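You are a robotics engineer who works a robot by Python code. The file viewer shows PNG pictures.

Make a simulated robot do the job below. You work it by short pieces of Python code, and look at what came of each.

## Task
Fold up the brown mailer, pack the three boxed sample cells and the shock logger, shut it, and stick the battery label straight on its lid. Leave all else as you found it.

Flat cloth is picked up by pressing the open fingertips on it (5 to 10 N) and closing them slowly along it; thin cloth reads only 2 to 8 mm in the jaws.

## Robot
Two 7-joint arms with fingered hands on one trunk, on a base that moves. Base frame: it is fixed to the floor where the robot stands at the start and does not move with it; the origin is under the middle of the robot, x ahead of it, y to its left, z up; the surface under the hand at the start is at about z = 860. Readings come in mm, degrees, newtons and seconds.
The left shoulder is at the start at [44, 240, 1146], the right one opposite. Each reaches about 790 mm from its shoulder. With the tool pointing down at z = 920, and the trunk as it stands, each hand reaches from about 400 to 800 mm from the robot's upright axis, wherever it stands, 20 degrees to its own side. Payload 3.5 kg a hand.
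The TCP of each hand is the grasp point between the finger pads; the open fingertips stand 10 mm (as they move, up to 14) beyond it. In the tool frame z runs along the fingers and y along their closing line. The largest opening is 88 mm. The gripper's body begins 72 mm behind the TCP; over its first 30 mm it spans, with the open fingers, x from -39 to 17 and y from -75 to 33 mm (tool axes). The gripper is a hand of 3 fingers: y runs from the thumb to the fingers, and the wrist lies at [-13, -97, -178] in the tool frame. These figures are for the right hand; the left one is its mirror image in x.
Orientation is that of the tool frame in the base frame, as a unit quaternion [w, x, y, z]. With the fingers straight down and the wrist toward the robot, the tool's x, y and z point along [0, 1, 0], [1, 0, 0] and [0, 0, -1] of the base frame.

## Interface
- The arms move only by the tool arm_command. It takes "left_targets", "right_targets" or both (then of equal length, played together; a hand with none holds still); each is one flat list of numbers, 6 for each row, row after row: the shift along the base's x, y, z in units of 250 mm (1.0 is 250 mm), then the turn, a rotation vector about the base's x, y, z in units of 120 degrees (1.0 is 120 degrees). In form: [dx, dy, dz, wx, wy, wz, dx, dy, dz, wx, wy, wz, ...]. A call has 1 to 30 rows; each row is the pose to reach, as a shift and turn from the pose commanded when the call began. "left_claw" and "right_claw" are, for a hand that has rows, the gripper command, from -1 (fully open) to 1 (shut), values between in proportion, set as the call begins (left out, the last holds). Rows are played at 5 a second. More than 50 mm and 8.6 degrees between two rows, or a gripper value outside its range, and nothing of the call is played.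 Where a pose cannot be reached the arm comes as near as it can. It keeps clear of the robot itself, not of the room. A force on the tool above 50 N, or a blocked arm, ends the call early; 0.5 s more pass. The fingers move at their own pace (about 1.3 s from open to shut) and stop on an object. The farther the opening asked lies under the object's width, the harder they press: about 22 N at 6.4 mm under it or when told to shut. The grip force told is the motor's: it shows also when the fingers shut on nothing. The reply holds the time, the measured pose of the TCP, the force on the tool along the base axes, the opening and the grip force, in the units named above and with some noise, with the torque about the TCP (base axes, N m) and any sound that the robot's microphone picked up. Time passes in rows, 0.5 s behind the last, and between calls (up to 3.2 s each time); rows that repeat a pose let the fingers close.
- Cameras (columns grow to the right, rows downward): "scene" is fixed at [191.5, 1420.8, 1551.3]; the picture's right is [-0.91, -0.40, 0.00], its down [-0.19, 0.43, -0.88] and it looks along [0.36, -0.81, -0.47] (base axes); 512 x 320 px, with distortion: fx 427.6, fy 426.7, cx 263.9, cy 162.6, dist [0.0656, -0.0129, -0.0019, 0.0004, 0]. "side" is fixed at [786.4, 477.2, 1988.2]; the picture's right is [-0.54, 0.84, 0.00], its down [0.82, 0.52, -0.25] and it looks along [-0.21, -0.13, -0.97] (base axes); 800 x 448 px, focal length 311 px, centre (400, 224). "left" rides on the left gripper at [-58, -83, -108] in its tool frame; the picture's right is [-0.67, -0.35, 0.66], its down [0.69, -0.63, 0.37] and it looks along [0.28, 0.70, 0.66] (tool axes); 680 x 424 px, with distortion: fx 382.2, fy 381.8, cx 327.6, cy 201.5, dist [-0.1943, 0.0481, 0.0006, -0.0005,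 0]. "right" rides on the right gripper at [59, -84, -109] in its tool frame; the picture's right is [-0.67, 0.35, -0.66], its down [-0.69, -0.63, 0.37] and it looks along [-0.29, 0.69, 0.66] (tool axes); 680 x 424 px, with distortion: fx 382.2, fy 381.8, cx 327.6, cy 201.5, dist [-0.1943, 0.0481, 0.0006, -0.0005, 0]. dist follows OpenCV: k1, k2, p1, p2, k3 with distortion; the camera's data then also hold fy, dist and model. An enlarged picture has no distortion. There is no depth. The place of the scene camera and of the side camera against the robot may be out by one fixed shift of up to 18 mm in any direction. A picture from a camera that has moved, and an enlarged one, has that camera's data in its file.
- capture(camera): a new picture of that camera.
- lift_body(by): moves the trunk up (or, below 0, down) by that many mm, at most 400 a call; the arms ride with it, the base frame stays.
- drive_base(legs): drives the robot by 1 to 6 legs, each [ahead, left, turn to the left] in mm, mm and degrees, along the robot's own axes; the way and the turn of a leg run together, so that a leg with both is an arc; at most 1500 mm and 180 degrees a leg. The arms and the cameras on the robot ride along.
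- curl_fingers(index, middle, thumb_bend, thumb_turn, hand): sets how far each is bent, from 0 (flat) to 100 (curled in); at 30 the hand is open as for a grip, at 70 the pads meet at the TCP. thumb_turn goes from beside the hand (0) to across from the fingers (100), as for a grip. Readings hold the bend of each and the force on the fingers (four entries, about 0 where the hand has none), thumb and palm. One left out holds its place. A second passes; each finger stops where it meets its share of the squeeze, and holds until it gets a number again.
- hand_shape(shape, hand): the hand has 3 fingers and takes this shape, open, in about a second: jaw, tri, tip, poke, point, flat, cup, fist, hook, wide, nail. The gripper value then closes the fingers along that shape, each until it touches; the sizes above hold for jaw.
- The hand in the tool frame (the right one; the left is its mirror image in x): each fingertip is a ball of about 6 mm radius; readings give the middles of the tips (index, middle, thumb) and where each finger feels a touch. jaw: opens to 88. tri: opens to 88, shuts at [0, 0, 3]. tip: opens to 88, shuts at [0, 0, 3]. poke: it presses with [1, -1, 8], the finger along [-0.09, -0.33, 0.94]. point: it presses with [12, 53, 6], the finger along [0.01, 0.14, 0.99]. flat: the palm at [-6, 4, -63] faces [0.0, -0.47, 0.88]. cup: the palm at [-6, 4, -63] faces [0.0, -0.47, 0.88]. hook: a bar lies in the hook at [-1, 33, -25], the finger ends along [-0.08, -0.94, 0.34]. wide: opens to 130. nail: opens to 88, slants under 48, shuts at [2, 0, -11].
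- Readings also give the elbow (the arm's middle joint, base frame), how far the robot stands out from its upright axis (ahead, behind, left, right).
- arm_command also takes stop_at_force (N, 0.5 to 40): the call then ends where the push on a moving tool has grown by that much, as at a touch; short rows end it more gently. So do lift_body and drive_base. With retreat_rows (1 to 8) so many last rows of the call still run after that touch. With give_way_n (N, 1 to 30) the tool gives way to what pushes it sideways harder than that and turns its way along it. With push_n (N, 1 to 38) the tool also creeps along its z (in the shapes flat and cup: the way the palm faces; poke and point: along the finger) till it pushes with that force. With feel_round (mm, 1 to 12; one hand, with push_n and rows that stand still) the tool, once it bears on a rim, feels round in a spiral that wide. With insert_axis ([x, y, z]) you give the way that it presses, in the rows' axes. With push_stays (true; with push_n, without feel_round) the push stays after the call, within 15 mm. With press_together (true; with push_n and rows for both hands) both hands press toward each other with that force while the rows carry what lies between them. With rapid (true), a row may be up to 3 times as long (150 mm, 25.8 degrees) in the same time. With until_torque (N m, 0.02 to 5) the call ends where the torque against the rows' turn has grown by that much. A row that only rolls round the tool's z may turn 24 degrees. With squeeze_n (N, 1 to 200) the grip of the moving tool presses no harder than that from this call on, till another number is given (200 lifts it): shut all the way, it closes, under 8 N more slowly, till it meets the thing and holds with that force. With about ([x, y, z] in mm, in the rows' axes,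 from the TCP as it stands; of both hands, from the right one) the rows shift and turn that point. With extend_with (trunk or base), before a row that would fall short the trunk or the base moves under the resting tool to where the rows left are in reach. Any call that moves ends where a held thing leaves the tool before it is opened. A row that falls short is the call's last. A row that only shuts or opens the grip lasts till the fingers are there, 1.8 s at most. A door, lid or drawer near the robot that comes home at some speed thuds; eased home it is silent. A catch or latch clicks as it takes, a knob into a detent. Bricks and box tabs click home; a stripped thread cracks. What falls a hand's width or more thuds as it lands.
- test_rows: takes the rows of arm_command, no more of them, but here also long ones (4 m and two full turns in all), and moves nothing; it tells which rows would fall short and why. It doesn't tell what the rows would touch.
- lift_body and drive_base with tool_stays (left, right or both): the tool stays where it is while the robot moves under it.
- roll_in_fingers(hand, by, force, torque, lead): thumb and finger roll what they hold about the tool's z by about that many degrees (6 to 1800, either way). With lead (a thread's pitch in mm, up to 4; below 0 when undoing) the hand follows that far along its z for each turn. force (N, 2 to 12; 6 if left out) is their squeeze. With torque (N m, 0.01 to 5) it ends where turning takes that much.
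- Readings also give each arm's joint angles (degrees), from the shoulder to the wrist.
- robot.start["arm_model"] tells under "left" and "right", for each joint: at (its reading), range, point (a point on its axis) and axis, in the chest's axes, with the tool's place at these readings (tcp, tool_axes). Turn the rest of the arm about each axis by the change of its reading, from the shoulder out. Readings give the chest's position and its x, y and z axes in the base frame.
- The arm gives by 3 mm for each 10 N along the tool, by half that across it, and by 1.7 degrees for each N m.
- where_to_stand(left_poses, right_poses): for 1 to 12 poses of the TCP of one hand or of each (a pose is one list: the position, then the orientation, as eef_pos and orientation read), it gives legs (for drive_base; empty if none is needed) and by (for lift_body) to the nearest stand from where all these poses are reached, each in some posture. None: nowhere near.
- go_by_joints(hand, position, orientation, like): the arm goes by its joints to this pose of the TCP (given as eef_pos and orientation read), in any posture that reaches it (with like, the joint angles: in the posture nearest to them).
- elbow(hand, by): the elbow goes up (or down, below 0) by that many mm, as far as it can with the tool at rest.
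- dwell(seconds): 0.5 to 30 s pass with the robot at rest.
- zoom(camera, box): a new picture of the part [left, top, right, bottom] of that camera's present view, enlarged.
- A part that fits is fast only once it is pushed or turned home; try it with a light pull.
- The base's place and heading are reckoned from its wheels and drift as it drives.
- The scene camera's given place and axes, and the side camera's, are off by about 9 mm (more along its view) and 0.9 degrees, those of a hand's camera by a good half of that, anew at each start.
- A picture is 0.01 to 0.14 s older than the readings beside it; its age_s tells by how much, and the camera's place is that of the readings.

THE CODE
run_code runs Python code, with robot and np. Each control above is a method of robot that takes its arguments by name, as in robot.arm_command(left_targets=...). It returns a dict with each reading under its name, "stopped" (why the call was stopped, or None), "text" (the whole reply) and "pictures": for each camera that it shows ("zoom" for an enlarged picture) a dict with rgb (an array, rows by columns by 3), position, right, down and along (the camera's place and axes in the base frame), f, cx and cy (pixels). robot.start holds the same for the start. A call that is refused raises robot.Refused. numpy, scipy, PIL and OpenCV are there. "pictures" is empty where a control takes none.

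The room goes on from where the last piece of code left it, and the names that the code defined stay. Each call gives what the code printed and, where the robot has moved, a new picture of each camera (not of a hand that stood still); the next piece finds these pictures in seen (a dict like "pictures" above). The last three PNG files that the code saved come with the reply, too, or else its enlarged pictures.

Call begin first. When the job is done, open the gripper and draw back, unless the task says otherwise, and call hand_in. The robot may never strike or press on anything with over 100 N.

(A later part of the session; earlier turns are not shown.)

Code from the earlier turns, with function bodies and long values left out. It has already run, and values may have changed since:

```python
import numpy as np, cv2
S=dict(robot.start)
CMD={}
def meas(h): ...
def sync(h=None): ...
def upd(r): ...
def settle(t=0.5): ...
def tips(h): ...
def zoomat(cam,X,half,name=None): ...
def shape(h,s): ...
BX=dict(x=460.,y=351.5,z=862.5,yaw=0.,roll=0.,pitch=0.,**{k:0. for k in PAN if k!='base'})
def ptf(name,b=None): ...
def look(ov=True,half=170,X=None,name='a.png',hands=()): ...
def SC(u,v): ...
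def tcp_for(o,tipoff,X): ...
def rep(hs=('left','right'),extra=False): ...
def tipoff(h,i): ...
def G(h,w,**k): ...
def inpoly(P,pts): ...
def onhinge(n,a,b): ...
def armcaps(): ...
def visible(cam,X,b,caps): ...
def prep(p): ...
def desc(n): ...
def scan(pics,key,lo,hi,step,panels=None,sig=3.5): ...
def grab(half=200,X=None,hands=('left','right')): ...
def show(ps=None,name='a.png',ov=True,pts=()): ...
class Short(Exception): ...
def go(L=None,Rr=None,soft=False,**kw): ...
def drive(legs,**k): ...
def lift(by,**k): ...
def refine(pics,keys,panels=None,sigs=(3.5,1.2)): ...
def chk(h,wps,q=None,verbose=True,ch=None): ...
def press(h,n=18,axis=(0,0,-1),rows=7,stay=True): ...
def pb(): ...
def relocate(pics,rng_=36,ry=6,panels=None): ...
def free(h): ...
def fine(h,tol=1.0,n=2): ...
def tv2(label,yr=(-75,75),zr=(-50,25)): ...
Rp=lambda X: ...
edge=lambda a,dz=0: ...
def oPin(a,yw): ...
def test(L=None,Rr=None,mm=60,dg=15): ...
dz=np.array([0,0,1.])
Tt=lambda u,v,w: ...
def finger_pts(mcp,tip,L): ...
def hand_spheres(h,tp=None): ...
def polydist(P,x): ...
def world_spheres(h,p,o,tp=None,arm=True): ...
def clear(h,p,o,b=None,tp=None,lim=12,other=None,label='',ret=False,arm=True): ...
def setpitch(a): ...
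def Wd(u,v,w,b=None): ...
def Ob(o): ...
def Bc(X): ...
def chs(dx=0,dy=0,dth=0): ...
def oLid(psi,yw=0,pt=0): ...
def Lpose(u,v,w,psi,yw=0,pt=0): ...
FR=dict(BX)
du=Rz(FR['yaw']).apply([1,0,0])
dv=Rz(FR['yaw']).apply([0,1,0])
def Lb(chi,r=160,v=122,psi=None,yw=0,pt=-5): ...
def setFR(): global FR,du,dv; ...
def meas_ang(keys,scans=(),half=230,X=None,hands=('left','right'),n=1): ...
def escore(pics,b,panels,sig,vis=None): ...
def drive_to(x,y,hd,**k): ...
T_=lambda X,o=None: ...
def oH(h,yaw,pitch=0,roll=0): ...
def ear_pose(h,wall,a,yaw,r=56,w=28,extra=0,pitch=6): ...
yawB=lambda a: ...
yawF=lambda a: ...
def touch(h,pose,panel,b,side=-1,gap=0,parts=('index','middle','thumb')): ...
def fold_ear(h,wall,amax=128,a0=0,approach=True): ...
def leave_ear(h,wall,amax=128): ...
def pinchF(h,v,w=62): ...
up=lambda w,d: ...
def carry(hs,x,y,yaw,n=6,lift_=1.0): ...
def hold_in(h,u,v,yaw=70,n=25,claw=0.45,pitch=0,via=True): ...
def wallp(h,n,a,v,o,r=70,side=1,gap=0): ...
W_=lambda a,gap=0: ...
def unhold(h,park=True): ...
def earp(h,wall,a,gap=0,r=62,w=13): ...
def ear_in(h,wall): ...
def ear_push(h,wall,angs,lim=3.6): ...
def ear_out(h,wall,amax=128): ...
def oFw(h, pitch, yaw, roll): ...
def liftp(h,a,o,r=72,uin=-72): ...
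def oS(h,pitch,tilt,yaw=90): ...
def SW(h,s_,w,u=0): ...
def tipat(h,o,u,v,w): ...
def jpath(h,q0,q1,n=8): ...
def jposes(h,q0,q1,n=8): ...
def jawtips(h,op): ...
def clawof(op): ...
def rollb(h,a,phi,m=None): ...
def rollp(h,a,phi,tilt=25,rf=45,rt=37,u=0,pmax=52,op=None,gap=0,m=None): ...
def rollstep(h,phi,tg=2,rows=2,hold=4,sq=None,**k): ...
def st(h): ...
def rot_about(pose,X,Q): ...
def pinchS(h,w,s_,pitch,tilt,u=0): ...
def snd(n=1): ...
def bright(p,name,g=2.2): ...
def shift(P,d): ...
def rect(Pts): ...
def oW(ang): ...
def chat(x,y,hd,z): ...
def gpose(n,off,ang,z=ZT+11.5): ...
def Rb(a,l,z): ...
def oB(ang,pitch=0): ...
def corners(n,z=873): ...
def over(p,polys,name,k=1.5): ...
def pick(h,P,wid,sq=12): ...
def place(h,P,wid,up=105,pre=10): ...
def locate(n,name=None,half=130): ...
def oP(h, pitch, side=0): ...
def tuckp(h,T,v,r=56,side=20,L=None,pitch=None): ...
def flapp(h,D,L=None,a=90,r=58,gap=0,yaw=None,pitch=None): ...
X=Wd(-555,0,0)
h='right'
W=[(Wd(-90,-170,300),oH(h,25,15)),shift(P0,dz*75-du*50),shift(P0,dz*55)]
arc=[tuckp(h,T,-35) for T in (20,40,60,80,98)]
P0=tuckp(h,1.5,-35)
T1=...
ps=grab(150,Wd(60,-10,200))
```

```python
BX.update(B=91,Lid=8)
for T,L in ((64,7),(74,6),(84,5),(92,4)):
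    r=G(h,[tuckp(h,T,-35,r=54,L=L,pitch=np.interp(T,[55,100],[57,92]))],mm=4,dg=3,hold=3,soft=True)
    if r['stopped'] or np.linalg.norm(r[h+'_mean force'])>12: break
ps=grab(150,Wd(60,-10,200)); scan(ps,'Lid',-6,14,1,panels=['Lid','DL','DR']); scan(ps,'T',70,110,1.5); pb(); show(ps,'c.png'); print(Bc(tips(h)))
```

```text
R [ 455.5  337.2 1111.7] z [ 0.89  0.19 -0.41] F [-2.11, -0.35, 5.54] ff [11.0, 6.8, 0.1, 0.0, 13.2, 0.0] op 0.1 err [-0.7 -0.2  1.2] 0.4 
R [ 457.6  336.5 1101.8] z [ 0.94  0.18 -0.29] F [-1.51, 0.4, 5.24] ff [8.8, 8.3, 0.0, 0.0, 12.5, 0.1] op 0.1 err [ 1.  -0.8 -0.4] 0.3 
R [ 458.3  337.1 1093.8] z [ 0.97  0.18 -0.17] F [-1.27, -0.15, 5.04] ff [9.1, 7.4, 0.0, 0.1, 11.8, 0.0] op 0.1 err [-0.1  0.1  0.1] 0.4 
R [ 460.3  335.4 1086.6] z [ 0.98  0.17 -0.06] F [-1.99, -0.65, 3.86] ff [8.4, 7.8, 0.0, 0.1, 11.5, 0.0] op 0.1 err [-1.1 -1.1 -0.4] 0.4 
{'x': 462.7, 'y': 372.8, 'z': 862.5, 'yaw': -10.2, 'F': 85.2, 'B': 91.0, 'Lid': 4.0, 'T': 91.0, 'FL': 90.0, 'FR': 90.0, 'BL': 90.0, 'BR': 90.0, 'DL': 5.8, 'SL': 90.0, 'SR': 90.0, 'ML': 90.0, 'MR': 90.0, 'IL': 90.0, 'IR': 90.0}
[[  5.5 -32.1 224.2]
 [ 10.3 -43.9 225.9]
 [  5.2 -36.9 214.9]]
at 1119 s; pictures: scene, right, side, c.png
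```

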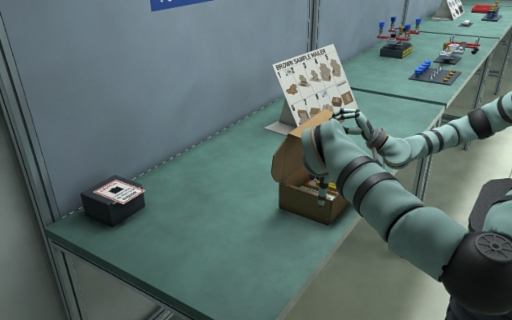

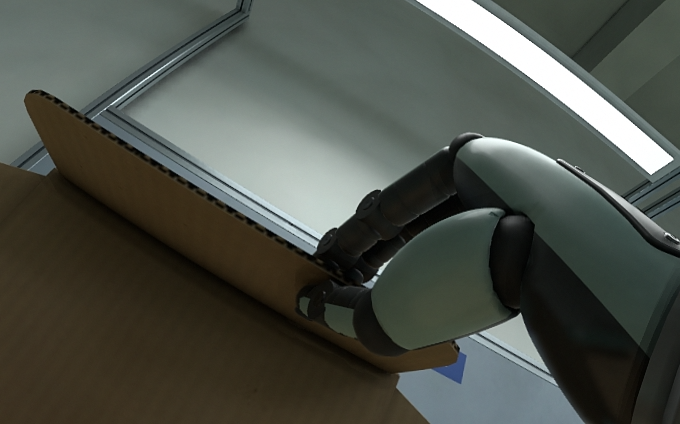

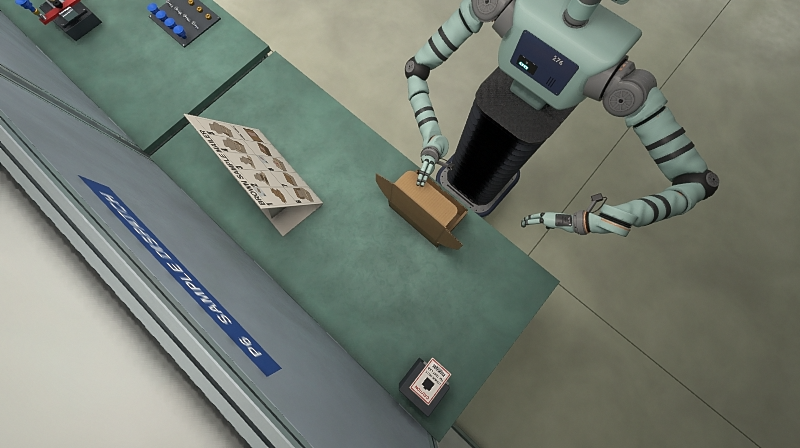

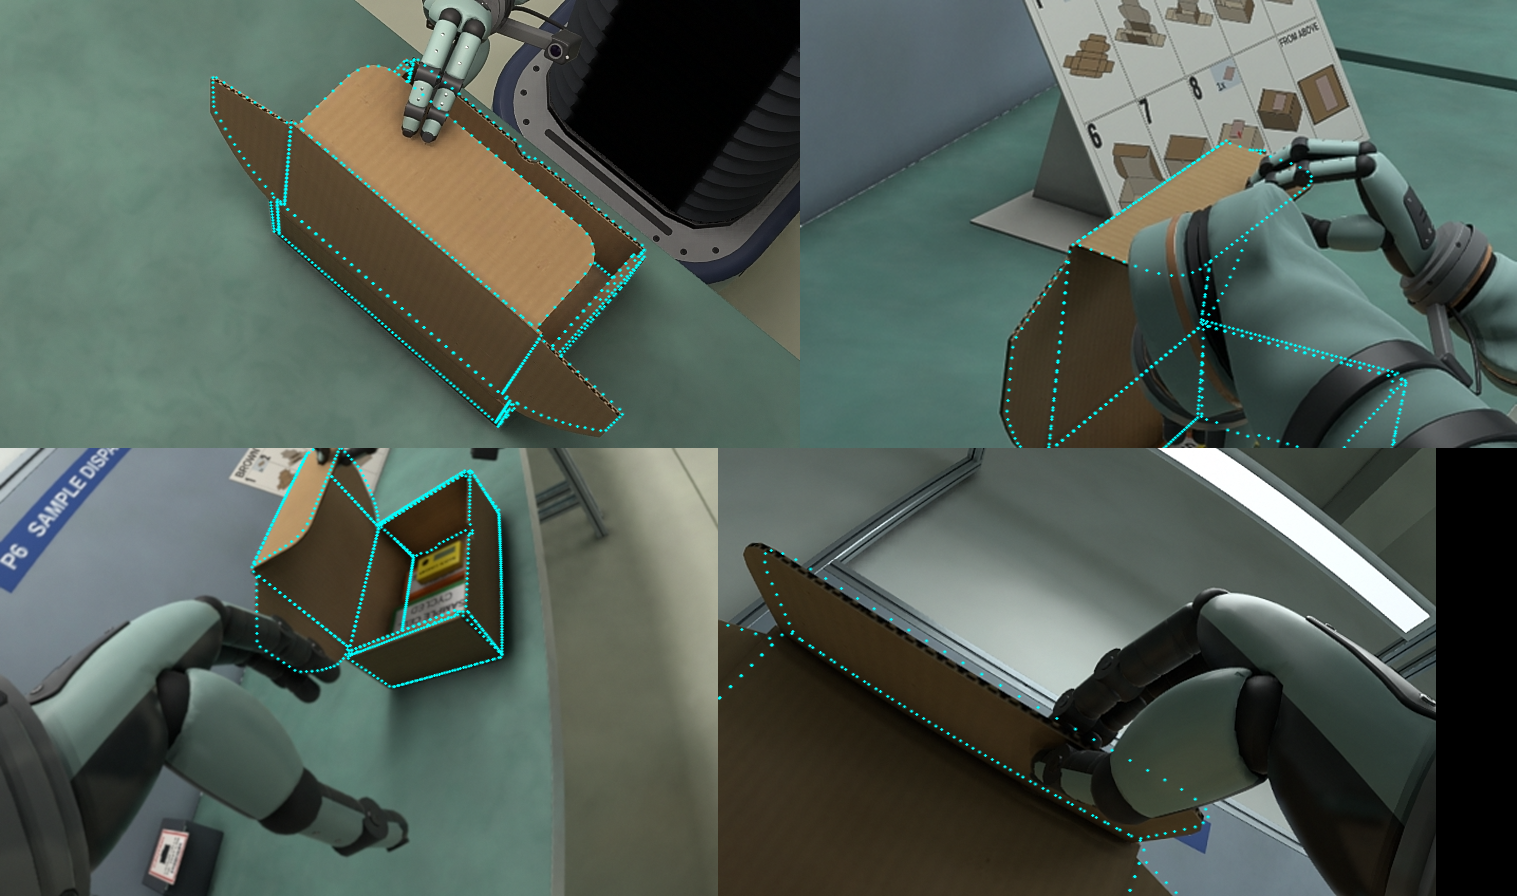

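```python
def tp_(T,L=2.5): return tuckp(h,T,-35,r=54,L=L,pitch=np.interp(T,[55,100],[57,92]))
G(h,[tp_(97,4)],mm=4,dg=3,hold=3,soft=True)
for T in (82,70,60):
    r=G(h,[tp_(T,1)],mm=5,dg=4,hold=3,soft=True)
G(h,(None,None),hold=4,rc=clawof(36),soft=True); sync(h)
p_,o_=CMD[h]; G(h,[(p_-o_.apply([0,0,45]),None),(Wd(-110,-160,240),oH(h,15,25))],mm=18,soft=True)
ps=grab(170,Wd(40,0,150)); BX.update(B=89,Lid=1); scan(ps,'T',40,80,1.5); refine(ps,['x','y','yaw','B','Lid','T','DL','DR']); pb(); show(ps,'c.png')
```

```text
R [ 461.1  335.4 1082.6] z [0.99 0.17 0.01] F [-1.13, 0.42, 4.23] ff [8.3, 7.8, 0.0, 0.1, 11.7, 0.0] op 0.1 err [-1.  -0.9  0.4] 0.6 
R [ 468.6  335.9 1098.7] z [ 0.97  0.18 -0.19] F [-0.13, 1.55, 2.5] ff [6.4, 9.3, 0.0, 0.0, 12.7, 0.1] op 0.2 err [-0.4  0.8 -1.4] 0.6 
R [ 471.   335.6 1109.7] z [ 0.92  0.19 -0.34] F [0.49, -0.19, 1.61] ff [6.6, 7.4, 0.1, 0.0, 12.7, 0.0] op 0.2 err [-0.5  0.9 -1.9] 0.5 
R [ 474.9  334.9 1118.4] z [ 0.87  0.2  -0.46] F [0.22, -0.72, 0.23] ff [6.3, 7.4, 0.0, 0.1, 13.0, 0.1] op 0.2 err [-0.3  0.9 -2.2] 0.4 
R [ 474.8  335.  1118.3] z [ 0.87  0.19 -0.46] F [-0.09, 0.13, 0.21] ff [0.0, 0.1, 0.0, 0.0, 0.0, 0.0] op 36.5 err [-0.4  1.  -2.3] 0.2 
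R [ 326.8  233.5 1103.9] z [ 0.43  0.03 -0.9 ] F [-0.3, 0.6, -0.3] ff [0.1, 0.0, 0.1, 0.0, 0.0, 0.0] op 36.5 err [ 0.6 -1.3 -0.1] 0.4 
{'x': 463.0, 'y': 372.8, 'z': 862.5, 'yaw': -10.5, 'F': 85.2, 'B': 89.0, 'Lid': 3.3, 'T': 62.3, 'FL': 90.0, 'FR': 90.0, 'BL': 90.0, 'BR': 90.0, 'DL': 3.2, 'DR': -1.7, 'SL': 90.0, 'SR': 90.0, 'ML': 90.0, 'MR': 90.0, 'IL': 90.0, 'IR': 90.0}
at 1130 s; pictures: scene, right, side, c.png
```

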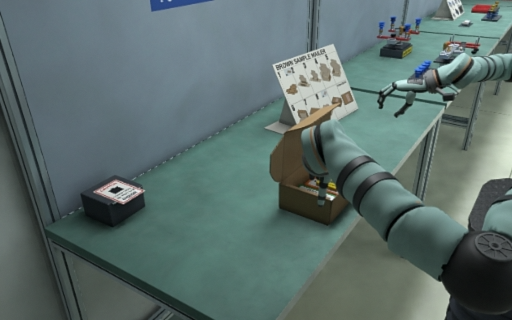

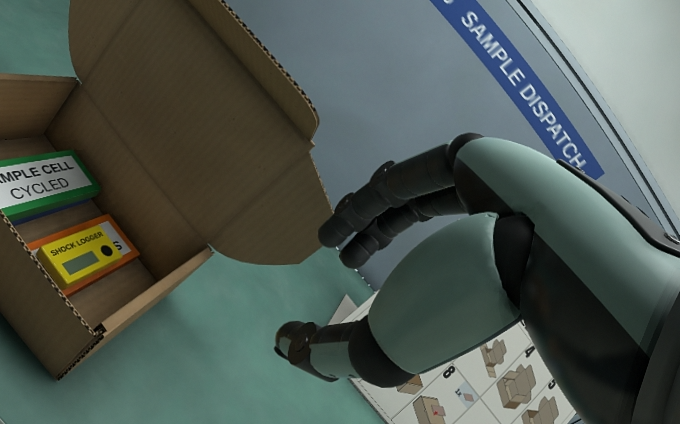

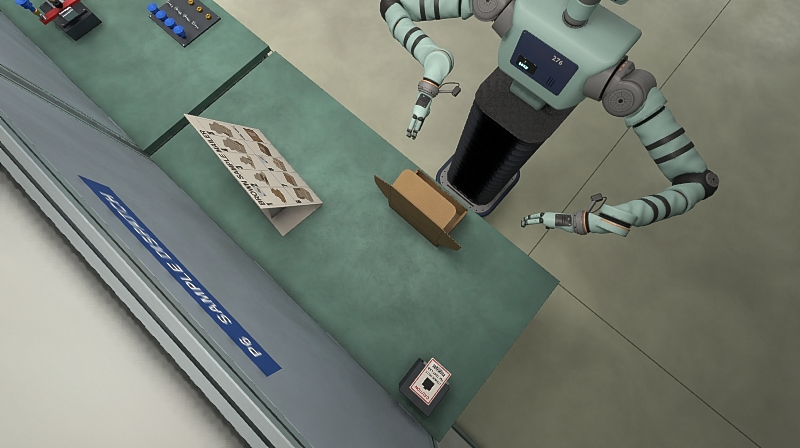

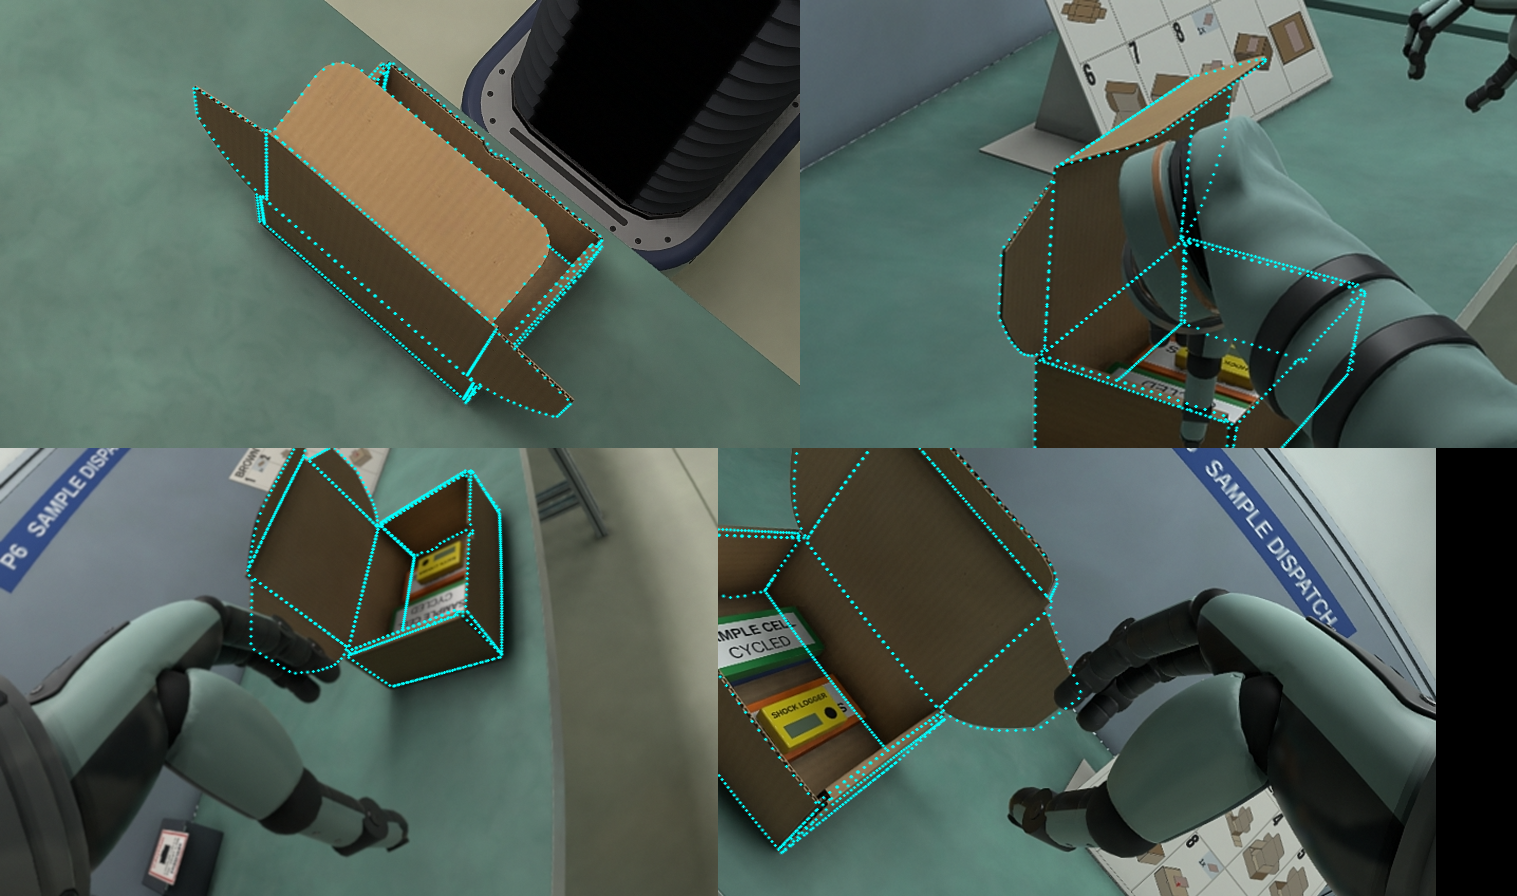

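```python
setFR()
def hold_wall(h,u=-35,n=20):
    W=[pinchS(h,135,0,2,20,u=u-15),pinchS(h,112,4,0,20,u=u),pinchS(h,55,4,0,20,u=u)]
    for x in W: clear(h,*x,lim=6,tp=jawtips(h,38),label='hw')
    assert chk(h,W)
    if S[h+'_shape']!='jaw': shape(h,'jaw')
    sync(h); G(h,W[:2],quiet=True,**{h[0]+'c':clawof(38)}); sync(h); G(h,W[2:],mm=14,hold=2,quiet=True); fine(h,n=1)
    G(h,(None,None),hold=7,squeeze_n=18,**{h[0]+'c':1})
    if n: press(h,n,rows=10)
def unhold_wall(h):
    s=1 if h=='left' else -1
    sync(h); G(h,shift(CMD[h],dz*4),hold=1,quiet=True,soft=True)
    G(h,(None,None),hold=4,quiet=True,soft=True,**{h[0]+'c':clawof(38)}); sync(h)
    G(h,[shift(CMD[h],dz*62),(Wd(-80,s*230,160),oH(h,70,10))],mm=18,soft=True,quiet=True)
hold_wall('right')
h='left'; shape(h,'point'); settle(0.5); sync(h)
def flap_pre(h,D):
    s=1 if h=='left' else -1; P=flapp(h,D,a=78,gap=9)
    return [(P[0]+s*dv*110-du*60+dz*15,oFw(h,20,70,-60)),(P[0]+s*dv*45+du*3,P[1]),P]
W=flap_pre(h,BX['DL']); arc=[flapp(h,D,a=78) for D in (5,30,60,98)]
for x in W: clear(h,*x,lim=12,other=meas('right'))
for D in (5,30,60,98): clear(h,*flapp(h,D,a=78),b={'DL':D},lim=10,other=meas('right'),label=str(D))
print(chk(h,W+arc))
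if test(L=W+arc):
    G(h,W[:2],quiet=True); sync(h); G(h,W[2:],mm=12,hold=2); fine(h,n=1); print(Bc(tips(h)))
ps=grab(130,Wd(60,130,130)); show(ps,'c.png',pts=list(tips(h)))
```

```text
hw right clear
hw right clear
hw right clear
chk right ok (8, 0, [41.0, 66.0, -41.0, 136.0, 48.0, -73.0, 75.0]) end [ 55.  48. -63.  88.  98. -48. -43.] elbow [ 107.   26. 1148.]
R [408.9 265.4 919.3] z [ 0.34 -0.06 -0.94] F [0.14, 0.02, -0.14] ff [0.0, 0.0, 0.0, 0.1, 0.0, 0.1] op 37.9 err [ 1.1 -1.2  0.3] 0.3 
R [409.5 264.8 918.8] z [ 0.34 -0.06 -0.94] F [0.16, 0.26, 0.1] ff [9.0, 4.8, 0.0, 0.0, 13.7, 0.0] op 10.4 err [ 1.7 -1.8 -0.2] 0.2 
EXTRA {'heard': 'click, click'}
R [409.9 265.3 914.6] z [ 0.34 -0.05 -0.94] F [-1.1, -1.45, 16.89] ff [11.2, 6.1, 0.0, 0.0, 19.2, 0.0] op 11.0 err [0. 0. 0.] 0.0 
 left clear
 left clear
 left thumb2/DL:4 index2/DL:10 index1/DL:11
5 left index2/DL:1 index1/DL:3
30 left index2/DL:1 index1/DL:8 thumb2/DL:9
60 left index2/DL:0
98 left index2/DL:0
chk left ok (29, 6, [10.0, 6.0, -11.0, 104.0, 35.0, -34.0, 75.0]) end [ 10.   6. -11. 104.  35. -34.  75.] elbow [ 51. 719. 956.]
True
13 rows: every row is in reach
L [ 530.2  532.5 1010.2] z [-0.2  -0.96 -0.17] F [0.24, 1.56, 0.37] ff [0.0, 0.0, 0.0, 0.0, 1.8, 0.0] op 80.6 err [ 0.6 -0.2 -0.7] 0.3 
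L [ 530.2  532.5 1010.2] z [-0.2  -0.96 -0.17] F [0.24, 1.56, 0.37] ff [0.0, 0.0, 0.0, 0.0, 1.8, 0.0] op 80.6 err [ 0.6 -0.2 -0.7] 0.3 
[[ 89.7 165.8 158.2]
 [ 32.8 218.2 146.9]
 [ 64.5 189.5 164.3]]
at 1149 s; pictures: scene, right, left, side, c.png
```

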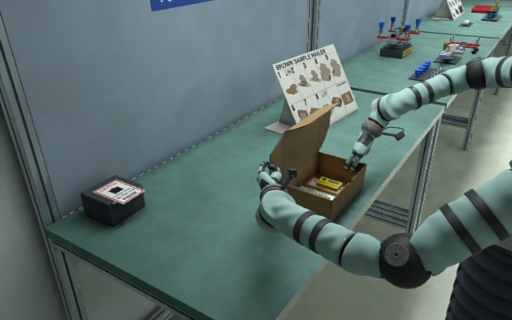

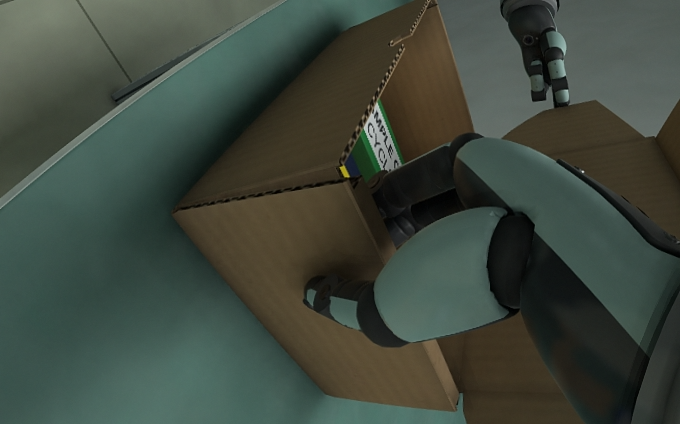

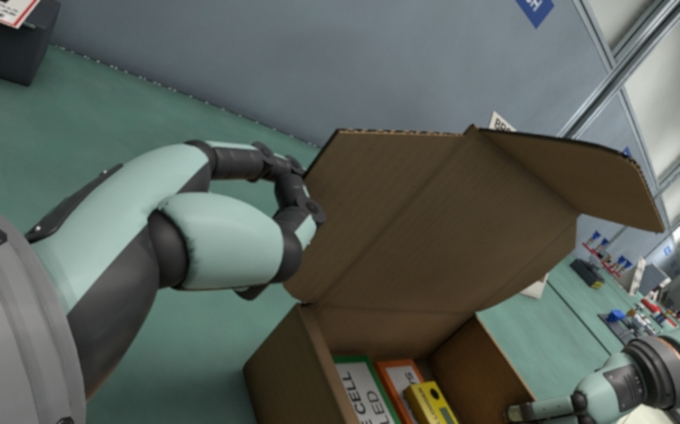

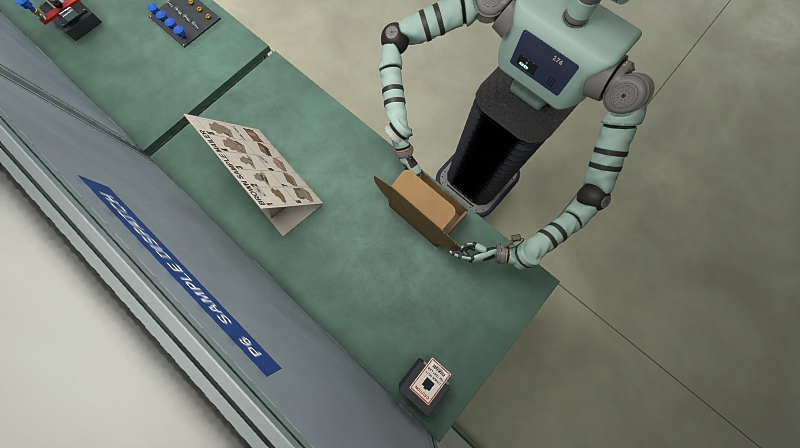

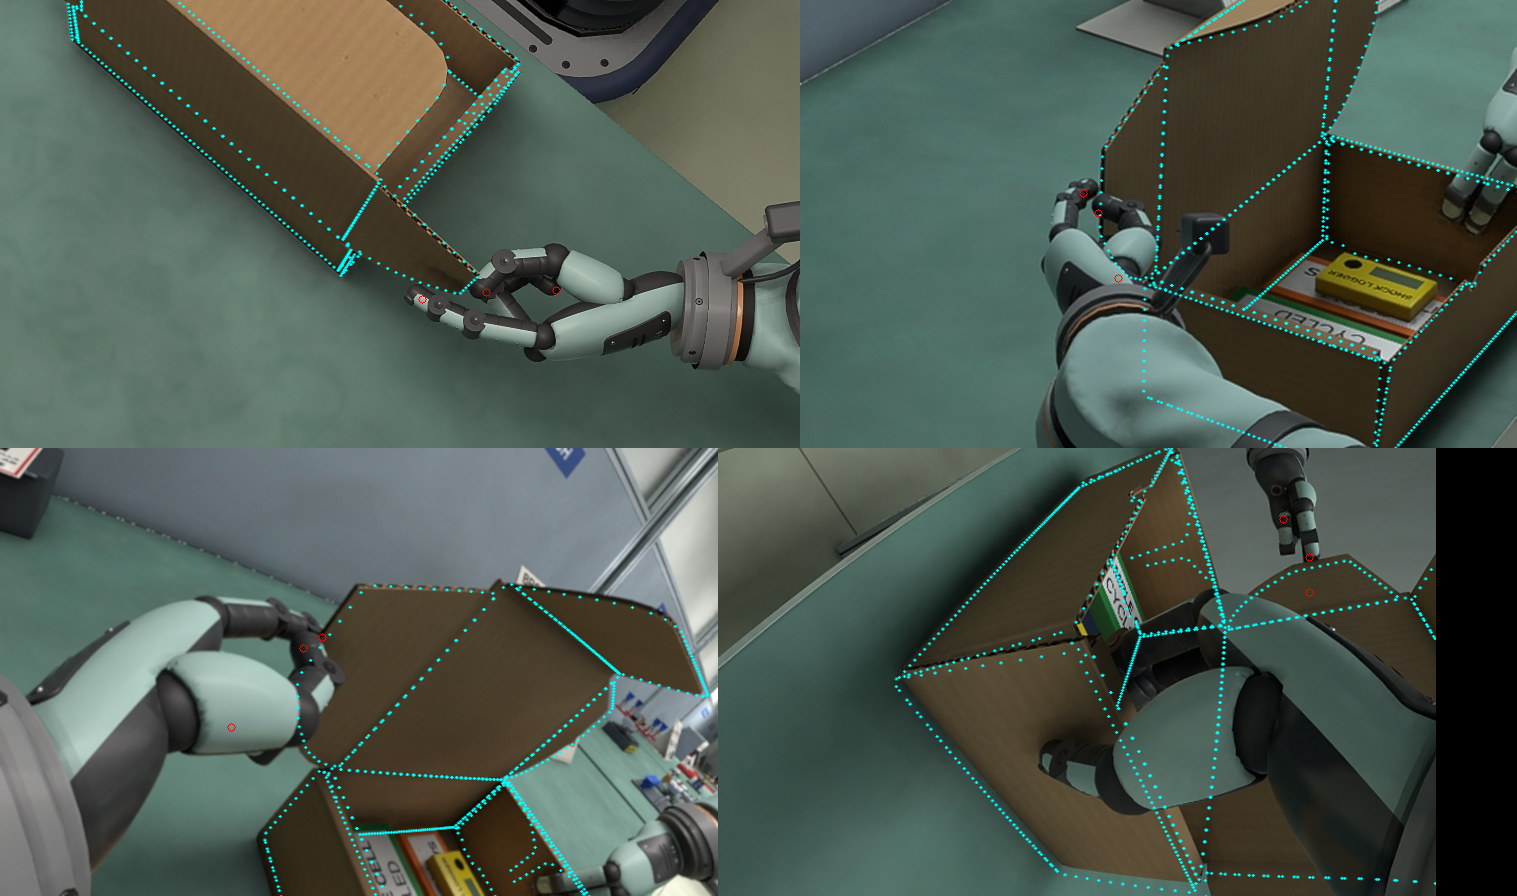

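```python
def fp(h,D,**k): return flapp(h,D,a=78,r=61,yaw=np.interp(D,[0,40,95],[98,90,64]),**k)
sync(h); G(h,[fp(h,BX['DL'],gap=7)],mm=4,hold=2)
for D0,D1 in ((4,20),(20,40),(40,60),(60,80)):
    r=G(h,[fp(h,D) for D in np.linspace(D0,D1,5)[1:]],mm=6,hold=3,soft=True)
    if r['stopped'] or np.linalg.norm(r[h+'_mean force'])>7: break
ps=grab(150,Wd(40,80,130)); scan(ps,'Lid',-4,25,1,panels=['Lid','T','DR']); scan(ps,'DL',max(0,D1-40),D1+12,2); pb(); show(ps,'c.png',pts=list(tips(h))); print(snd(6))
```

```text
L [ 527.2  541.  1010.6] z [-0.3  -0.94 -0.18] F [0.0, 0.17, -0.15] ff [0.1, 0.0, 0.1, 0.0, 0.0, 0.0] op 80.6 err [-2.3  0.  -0.2] 0.1 
L [ 503.8  540.8 1010. ] z [-0.25 -0.95 -0.18] F [1.11, 0.02, -0.25] ff [1.1, 0.0, 0.0, 0.1, 0.1, 0.0] op 80.6 err [ 0.  -0.   0.2] 0.2 
L [ 479.9  533.7 1010. ] z [-0.18 -0.97 -0.18] F [1.81, 1.67, -0.63] ff [2.5, 0.0, 0.0, 0.1, 0.0, 0.0] op 0.1 err [-2.2  1.   1. ] 0.4 
L [ 460.8  514.5 1007.1] z [-0.01 -0.98 -0.18] F [1.11, 2.32, -0.03] ff [1.9, 0.0, 0.0, 0.1, 0.0, 0.1] op 80.5 err [-2.2  1.6 -1.3] 0.4 
L [ 447.9  488.4 1006.8] z [ 0.14 -0.97 -0.18] F [0.93, 1.76, 0.06] ff [2.0, 0.1, 0.0, 0.0, 0.1, 0.1] op 0.0 err [-2.3  0.9 -1.2] 0.3 
{'x': 463.0, 'y': 372.8, 'z': 862.5, 'yaw': -10.5, 'F': 85.2, 'B': 89.0, 'Lid': 10.0, 'T': 62.3, 'FL': 90.0, 'FR': 90.0, 'BL': 90.0, 'BR': 90.0, 'DL': 80.0, 'DR': -1.7, 'SL': 90.0, 'SR': 90.0, 'ML': 90.0, 'MR': 90.0, 'IL': 90.0, 'IR': 90.0}
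[]
at 1159 s; pictures: scene, left, side, c.png
```

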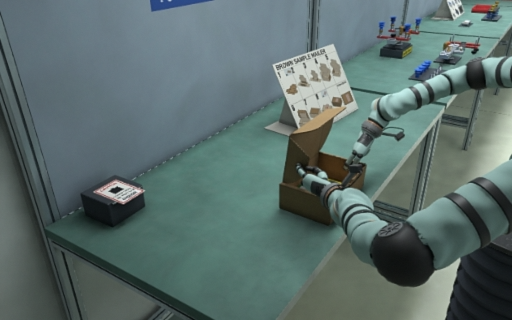

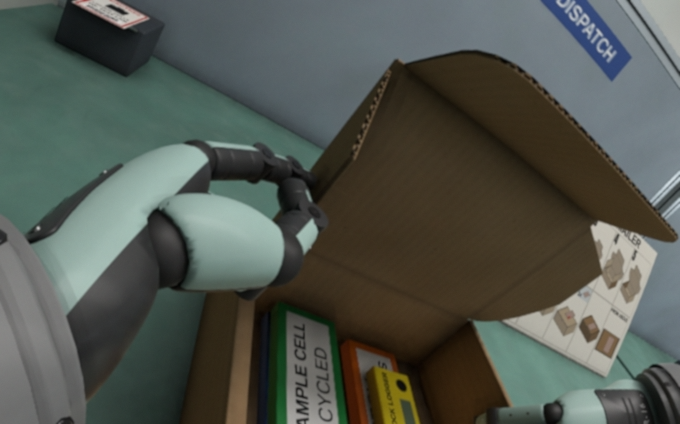

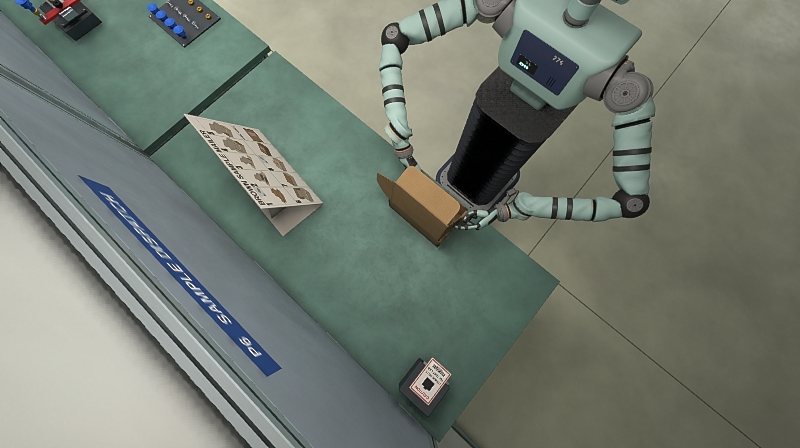

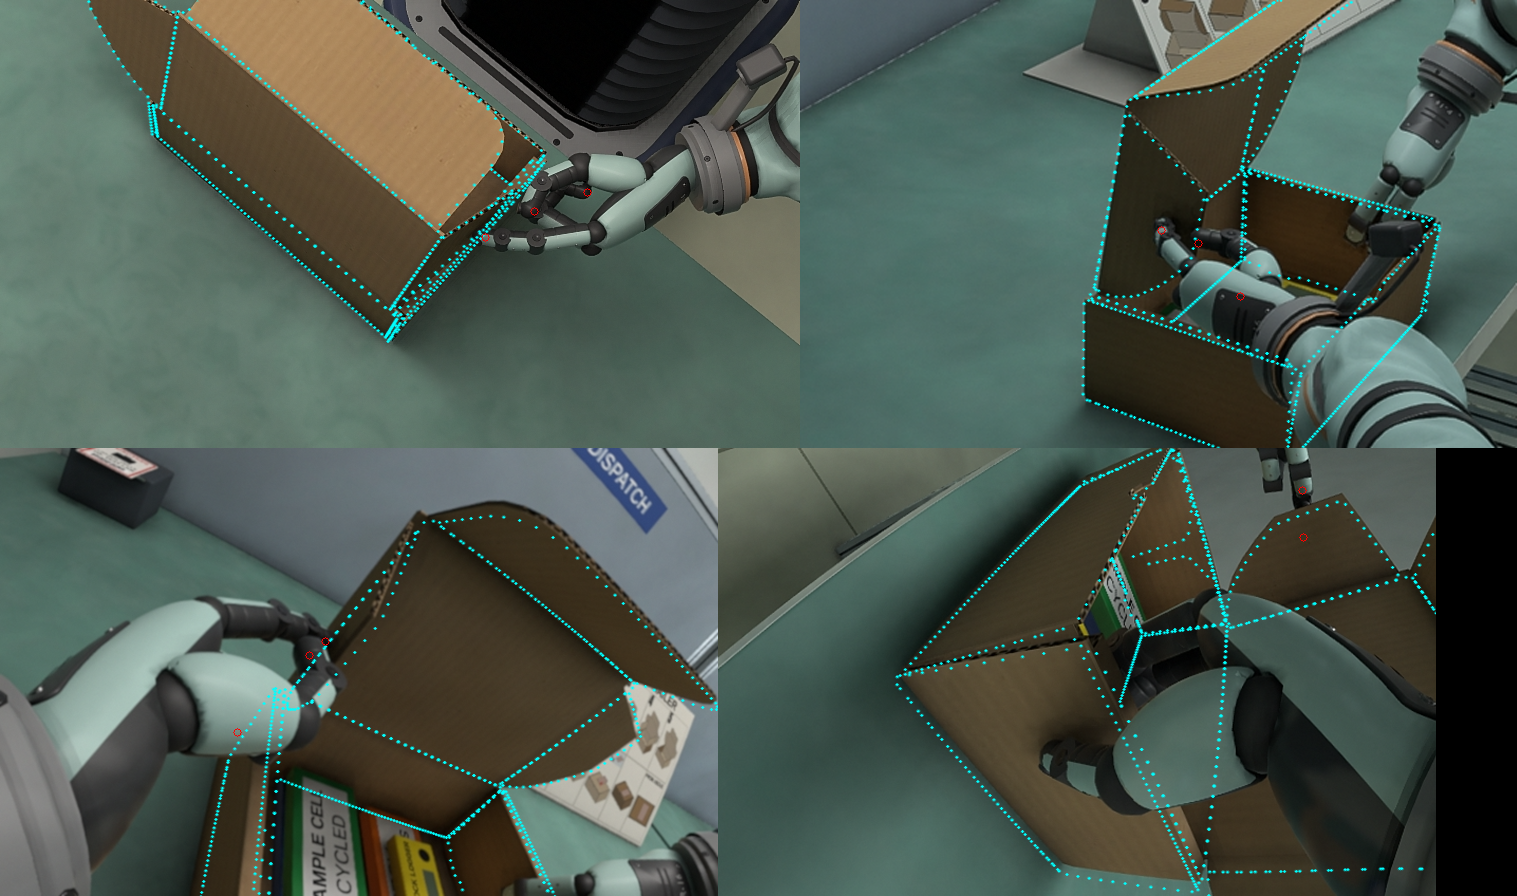

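```python
print(Bc(tips(h)[0]))
def fq(h,D,L,a=78,r=50,gap=0): return flapp(h,D,L=L,a=a,r=r,gap=gap,yaw=np.interp(D,[0,40,95],[98,90,64]))
BX['Lid']=8; G(h,[fq(h,D,8) for D in (86,92,98)],mm=4,hold=3,soft=True)
ps=grab(120,Wd(40,80,130)); scan(ps,'Lid',-4,20,1,panels=['Lid','T','DR']); print(scan(ps,'DL',85,112,1),BX['Lid'])
G(h,[fq(h,D,5) for D in (85,70,58,48)],mm=6,hold=1,soft=True)
G(h,[shift(CMD[h],dv*50-du*10),(Wd(-90,270,190),oH(h,65,25))],soft=True,quiet=True)
ps=grab(150,Wd(40,60,130)); scan(ps,'Lid',-4,15,1,panels=['Lid','T','DR']); scan(ps,'DL',50,80,1.5); refine(ps,['B','Lid','T','DL']); pb(); show(ps,'c.png')
```

```text
[ 15.4 125.9 154.4]
L [ 449.4  464.1 1003.9] z [ 0.27 -0.95 -0.18] F [0.52, 1.68, 0.7] ff [1.9, 0.1, 0.0, 0.0, 0.1, 0.0] op 80.7 err [-0.9  0.4  0.2] 0.2 
97.0 8.0
L [ 476.8  518.8 1007.6] z [-0.12 -0.98 -0.18] F [-0.5, -0.5, 1.0] ff [0.0, 0.0, 0.0, 0.0, 0.0, 0.1] op 80.7 err [-1.4  1.5 -0.4] 0.5 
{'x': 463.0, 'y': 372.8, 'z': 862.5, 'yaw': -10.5, 'F': 85.2, 'B': 89.0, 'Lid': 5.0, 'T': 59.8, 'FL': 90.0, 'FR': 90.0, 'BL': 90.0, 'BR': 90.0, 'DL': 66.5, 'DR': -1.7, 'SL': 90.0, 'SR': 90.0, 'ML': 90.0, 'MR': 90.0, 'IL': 90.0, 'IR': 90.0}
at 1169 s; pictures: scene, left, side, c.png
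```

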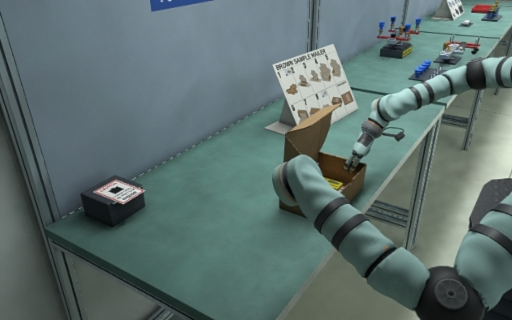

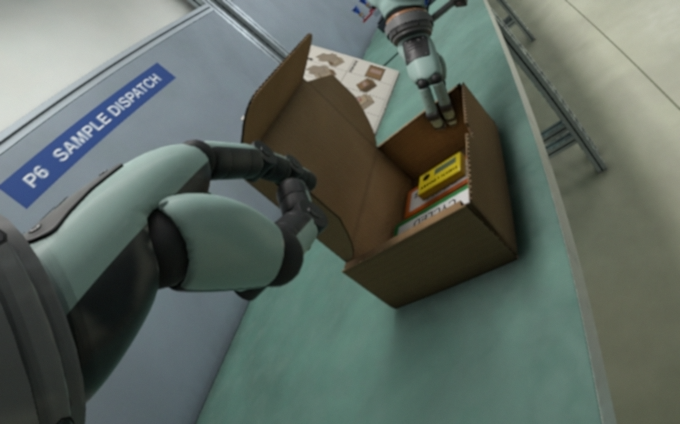

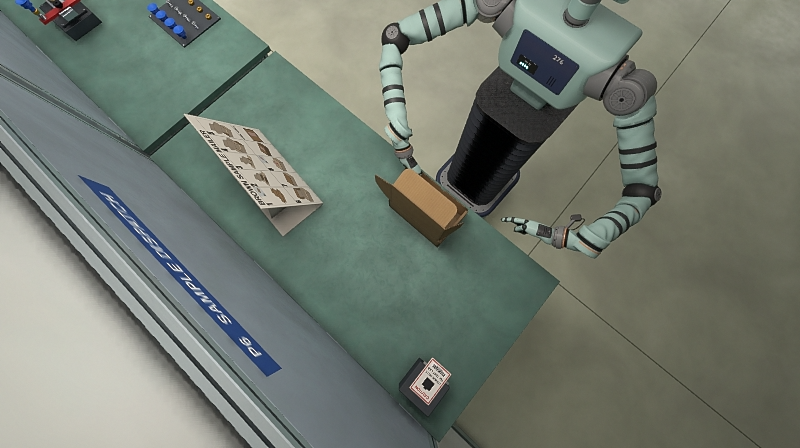

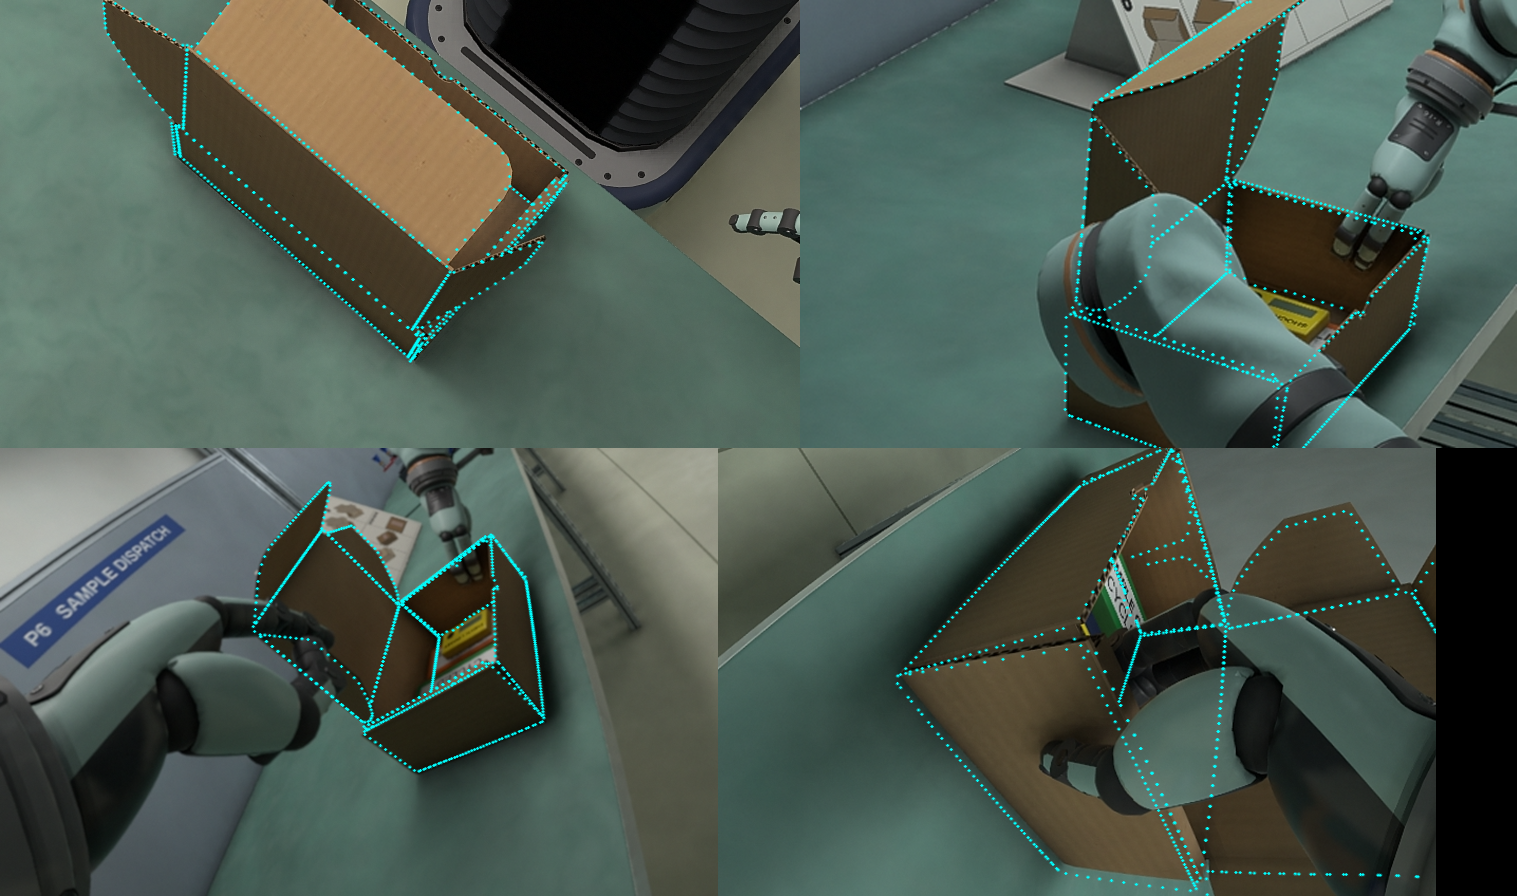

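```python
h='right'
sync(h); G(h,shift(CMD[h],dz*3),hold=1,quiet=True,soft=True); G(h,(None,None),hold=5,quiet=True,soft=True,rc=clawof(30)); print('release',snd(2))
r=robot.dwell(seconds=1.5); upd(r); print(r.get('heard'))
sync(h); G(h,pinchS(h,55,4,0,20,u=-35),hold=2,quiet=True); G(h,(None,None),hold=7,squeeze_n=18,rc=1,quiet=True); press(h,20,rows=10); print('press again',snd(3))
unhold_wall(h); print(snd(3))
hold_wall('left',u=-40); print('left',snd(3))
```

```text
release []
None
EXTRA {'heard': 'click, click'}
R [408.7 266.8 906.1] z [ 0.34 -0.06 -0.94] F [-0.6, -1.29, 17.01] ff [11.4, 6.6, 0.1, 0.1, 20.9, 0.0] op 9.7 err [0. 0. 0.] 0.0 
press again ['heard: click, click']
[]
hw left clear
hw left clear
hw left clear
chk left ok (43, 0, [34.0, 48.0, -21.0, 101.0, 108.0, -78.0, -29.0]) end [ 40.  35. -36.  88.  90. -72. -41.] elbow [ 213.  801. 1068.]
L [444.2 492.1 919.3] z [ 0.34 -0.07 -0.94] F [-0.29, 0.31, -0.2] ff [0.0, 0.0, 0.0, 0.1, 0.0, 0.0] op 38.1 err [-0.3 -0.6  0.3] 0.5 
L [444.2 492.2 918.9] z [ 0.34 -0.07 -0.94] F [-0.04, 0.13, 0.05] ff [13.1, 4.0, 0.0, 0.0, 17.4, 0.0] op 2.5 err [-0.3 -0.5 -0.1] 0.5 
L [444.6 490.2 916.6] z [ 0.35 -0.07 -0.94] F [0.27, 1.43, 17.2] ff [15.8, 4.0, 0.1, 0.0, 21.9, 0.0] op 2.0 err [0. 0. 0.] 0.0 
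left []
at 1199 s; pictures: scene, right, left, side
```

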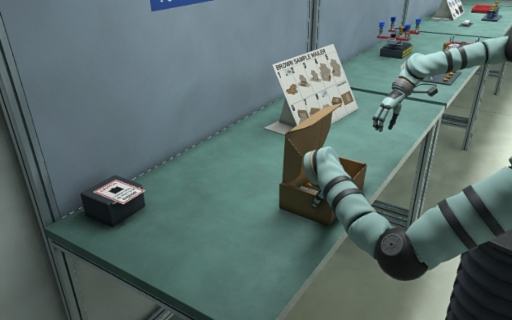

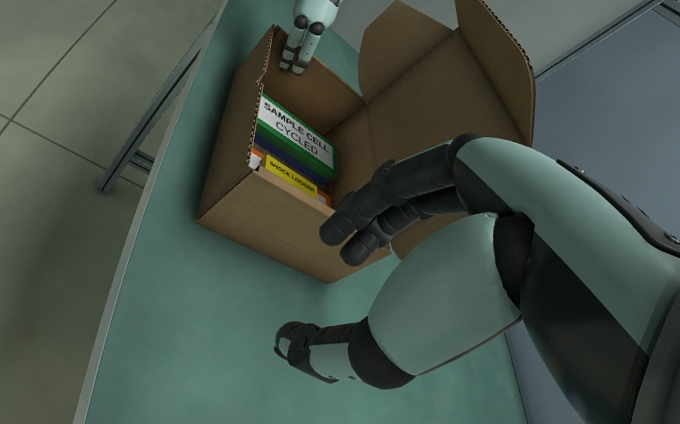

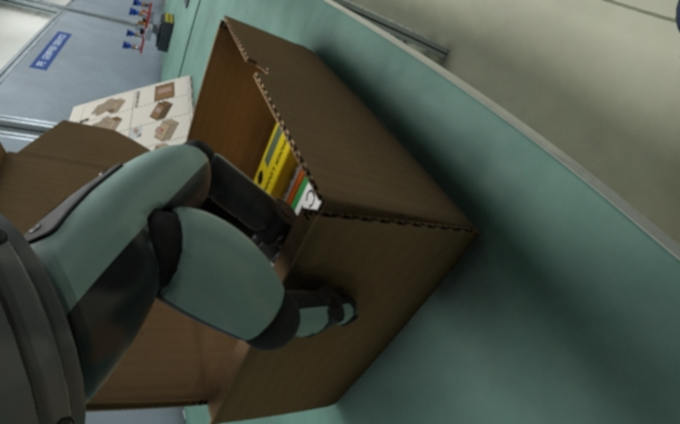

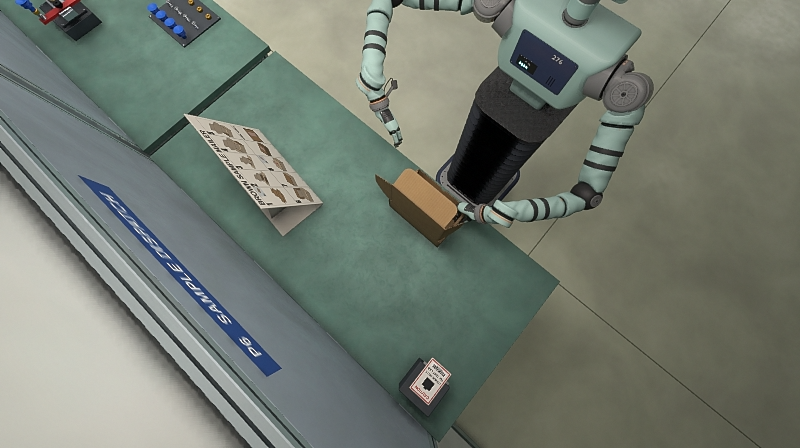

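```python
def probe(h,forces,u=-25,v=113.5,first=True):
    s=1 if h=='left' else -1; o=oS(h,12,10)
    if first:
        if S[h+'_shape']!='poke': shape(h,'poke'); settle(0.5)
        sync(h); tp=tipoff(h,0); print(S[h+'_fingertips'])
        W=[(tcp_for(o,tp,Wd(u-15,s*(v+10),130)),o),(tcp_for(o,tp,Wd(u,s*v,98)),o)]
        clear(h,*W[1],lim=14); assert chk(h,W); G(h,W,mm=25,hold=2,quiet=True); fine(h,n=1)
        G(h,(tcp_for(o,tp,Wd(u,s*v,83)),o),mm=2,hold=1,stop_at_force=1.0,quiet=True); print('touch',Bc(tips(h)[0]))
    for n in forces:
        r=G(h,(None,None),hold=7,push_n=n,insert_axis=[0,0,-1.],quiet=True,soft=True)
        print(n,r[h+'_mean force'],Bc(tips(h)[0]),r.get('heard'))
probe('right',[2,4,6,9,12])
zoomat('scene',Wd(-25,-113,80),45,'a.png')
```

```text
[[1.6, -0.3, 2.3], [-8.2, -2.7, -39.1], [5.8, -3.2, -33.0]]
 right index2/SR:11 index2/MR:11 index2/IR:11
chk right ok (32, 0, [56.0, 68.0, -60.0, 95.0, 132.0, -53.0, -43.0]) end [ 55.  46. -53.  78. 125. -61. -53.] elbow [ 112.   33. 1146.]
R [420.5 265.4 964.2] z [ 0.21  0.17 -0.96] F [0.59, 0.41, 0.15] ff [0.0, 0.0, 0.1, 0.1, 0.1, 0.0] op 0.0 err [ 1.6  0.1 -0.3] 0.2 
touch [ -24.7 -114.6   87.4]
EXTRA {'heard': 'click, click'}
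2 [-0.2, -0.6, 2.24] [ -24.7 -114.1   87.1] click, click
EXTRA {'heard': 'click, click, click, click'}
4 [-0.03, -0.74, 3.96] [ -23.3 -113.3   87.4] click, click, click, click
6 [-0.87, -1.15, 6.04] [ -23.1 -112.9   87.1] None
EXTRA {'heard': 'click, click'}
9 [0.07, -0.82, 8.76] [ -22.7 -113.5   88. ] click, click
12 [0.48, -0.32, 11.35] [ -22.7 -113.2   87.4] None
at 1216 s; pictures: scene, right, side, a.png
```

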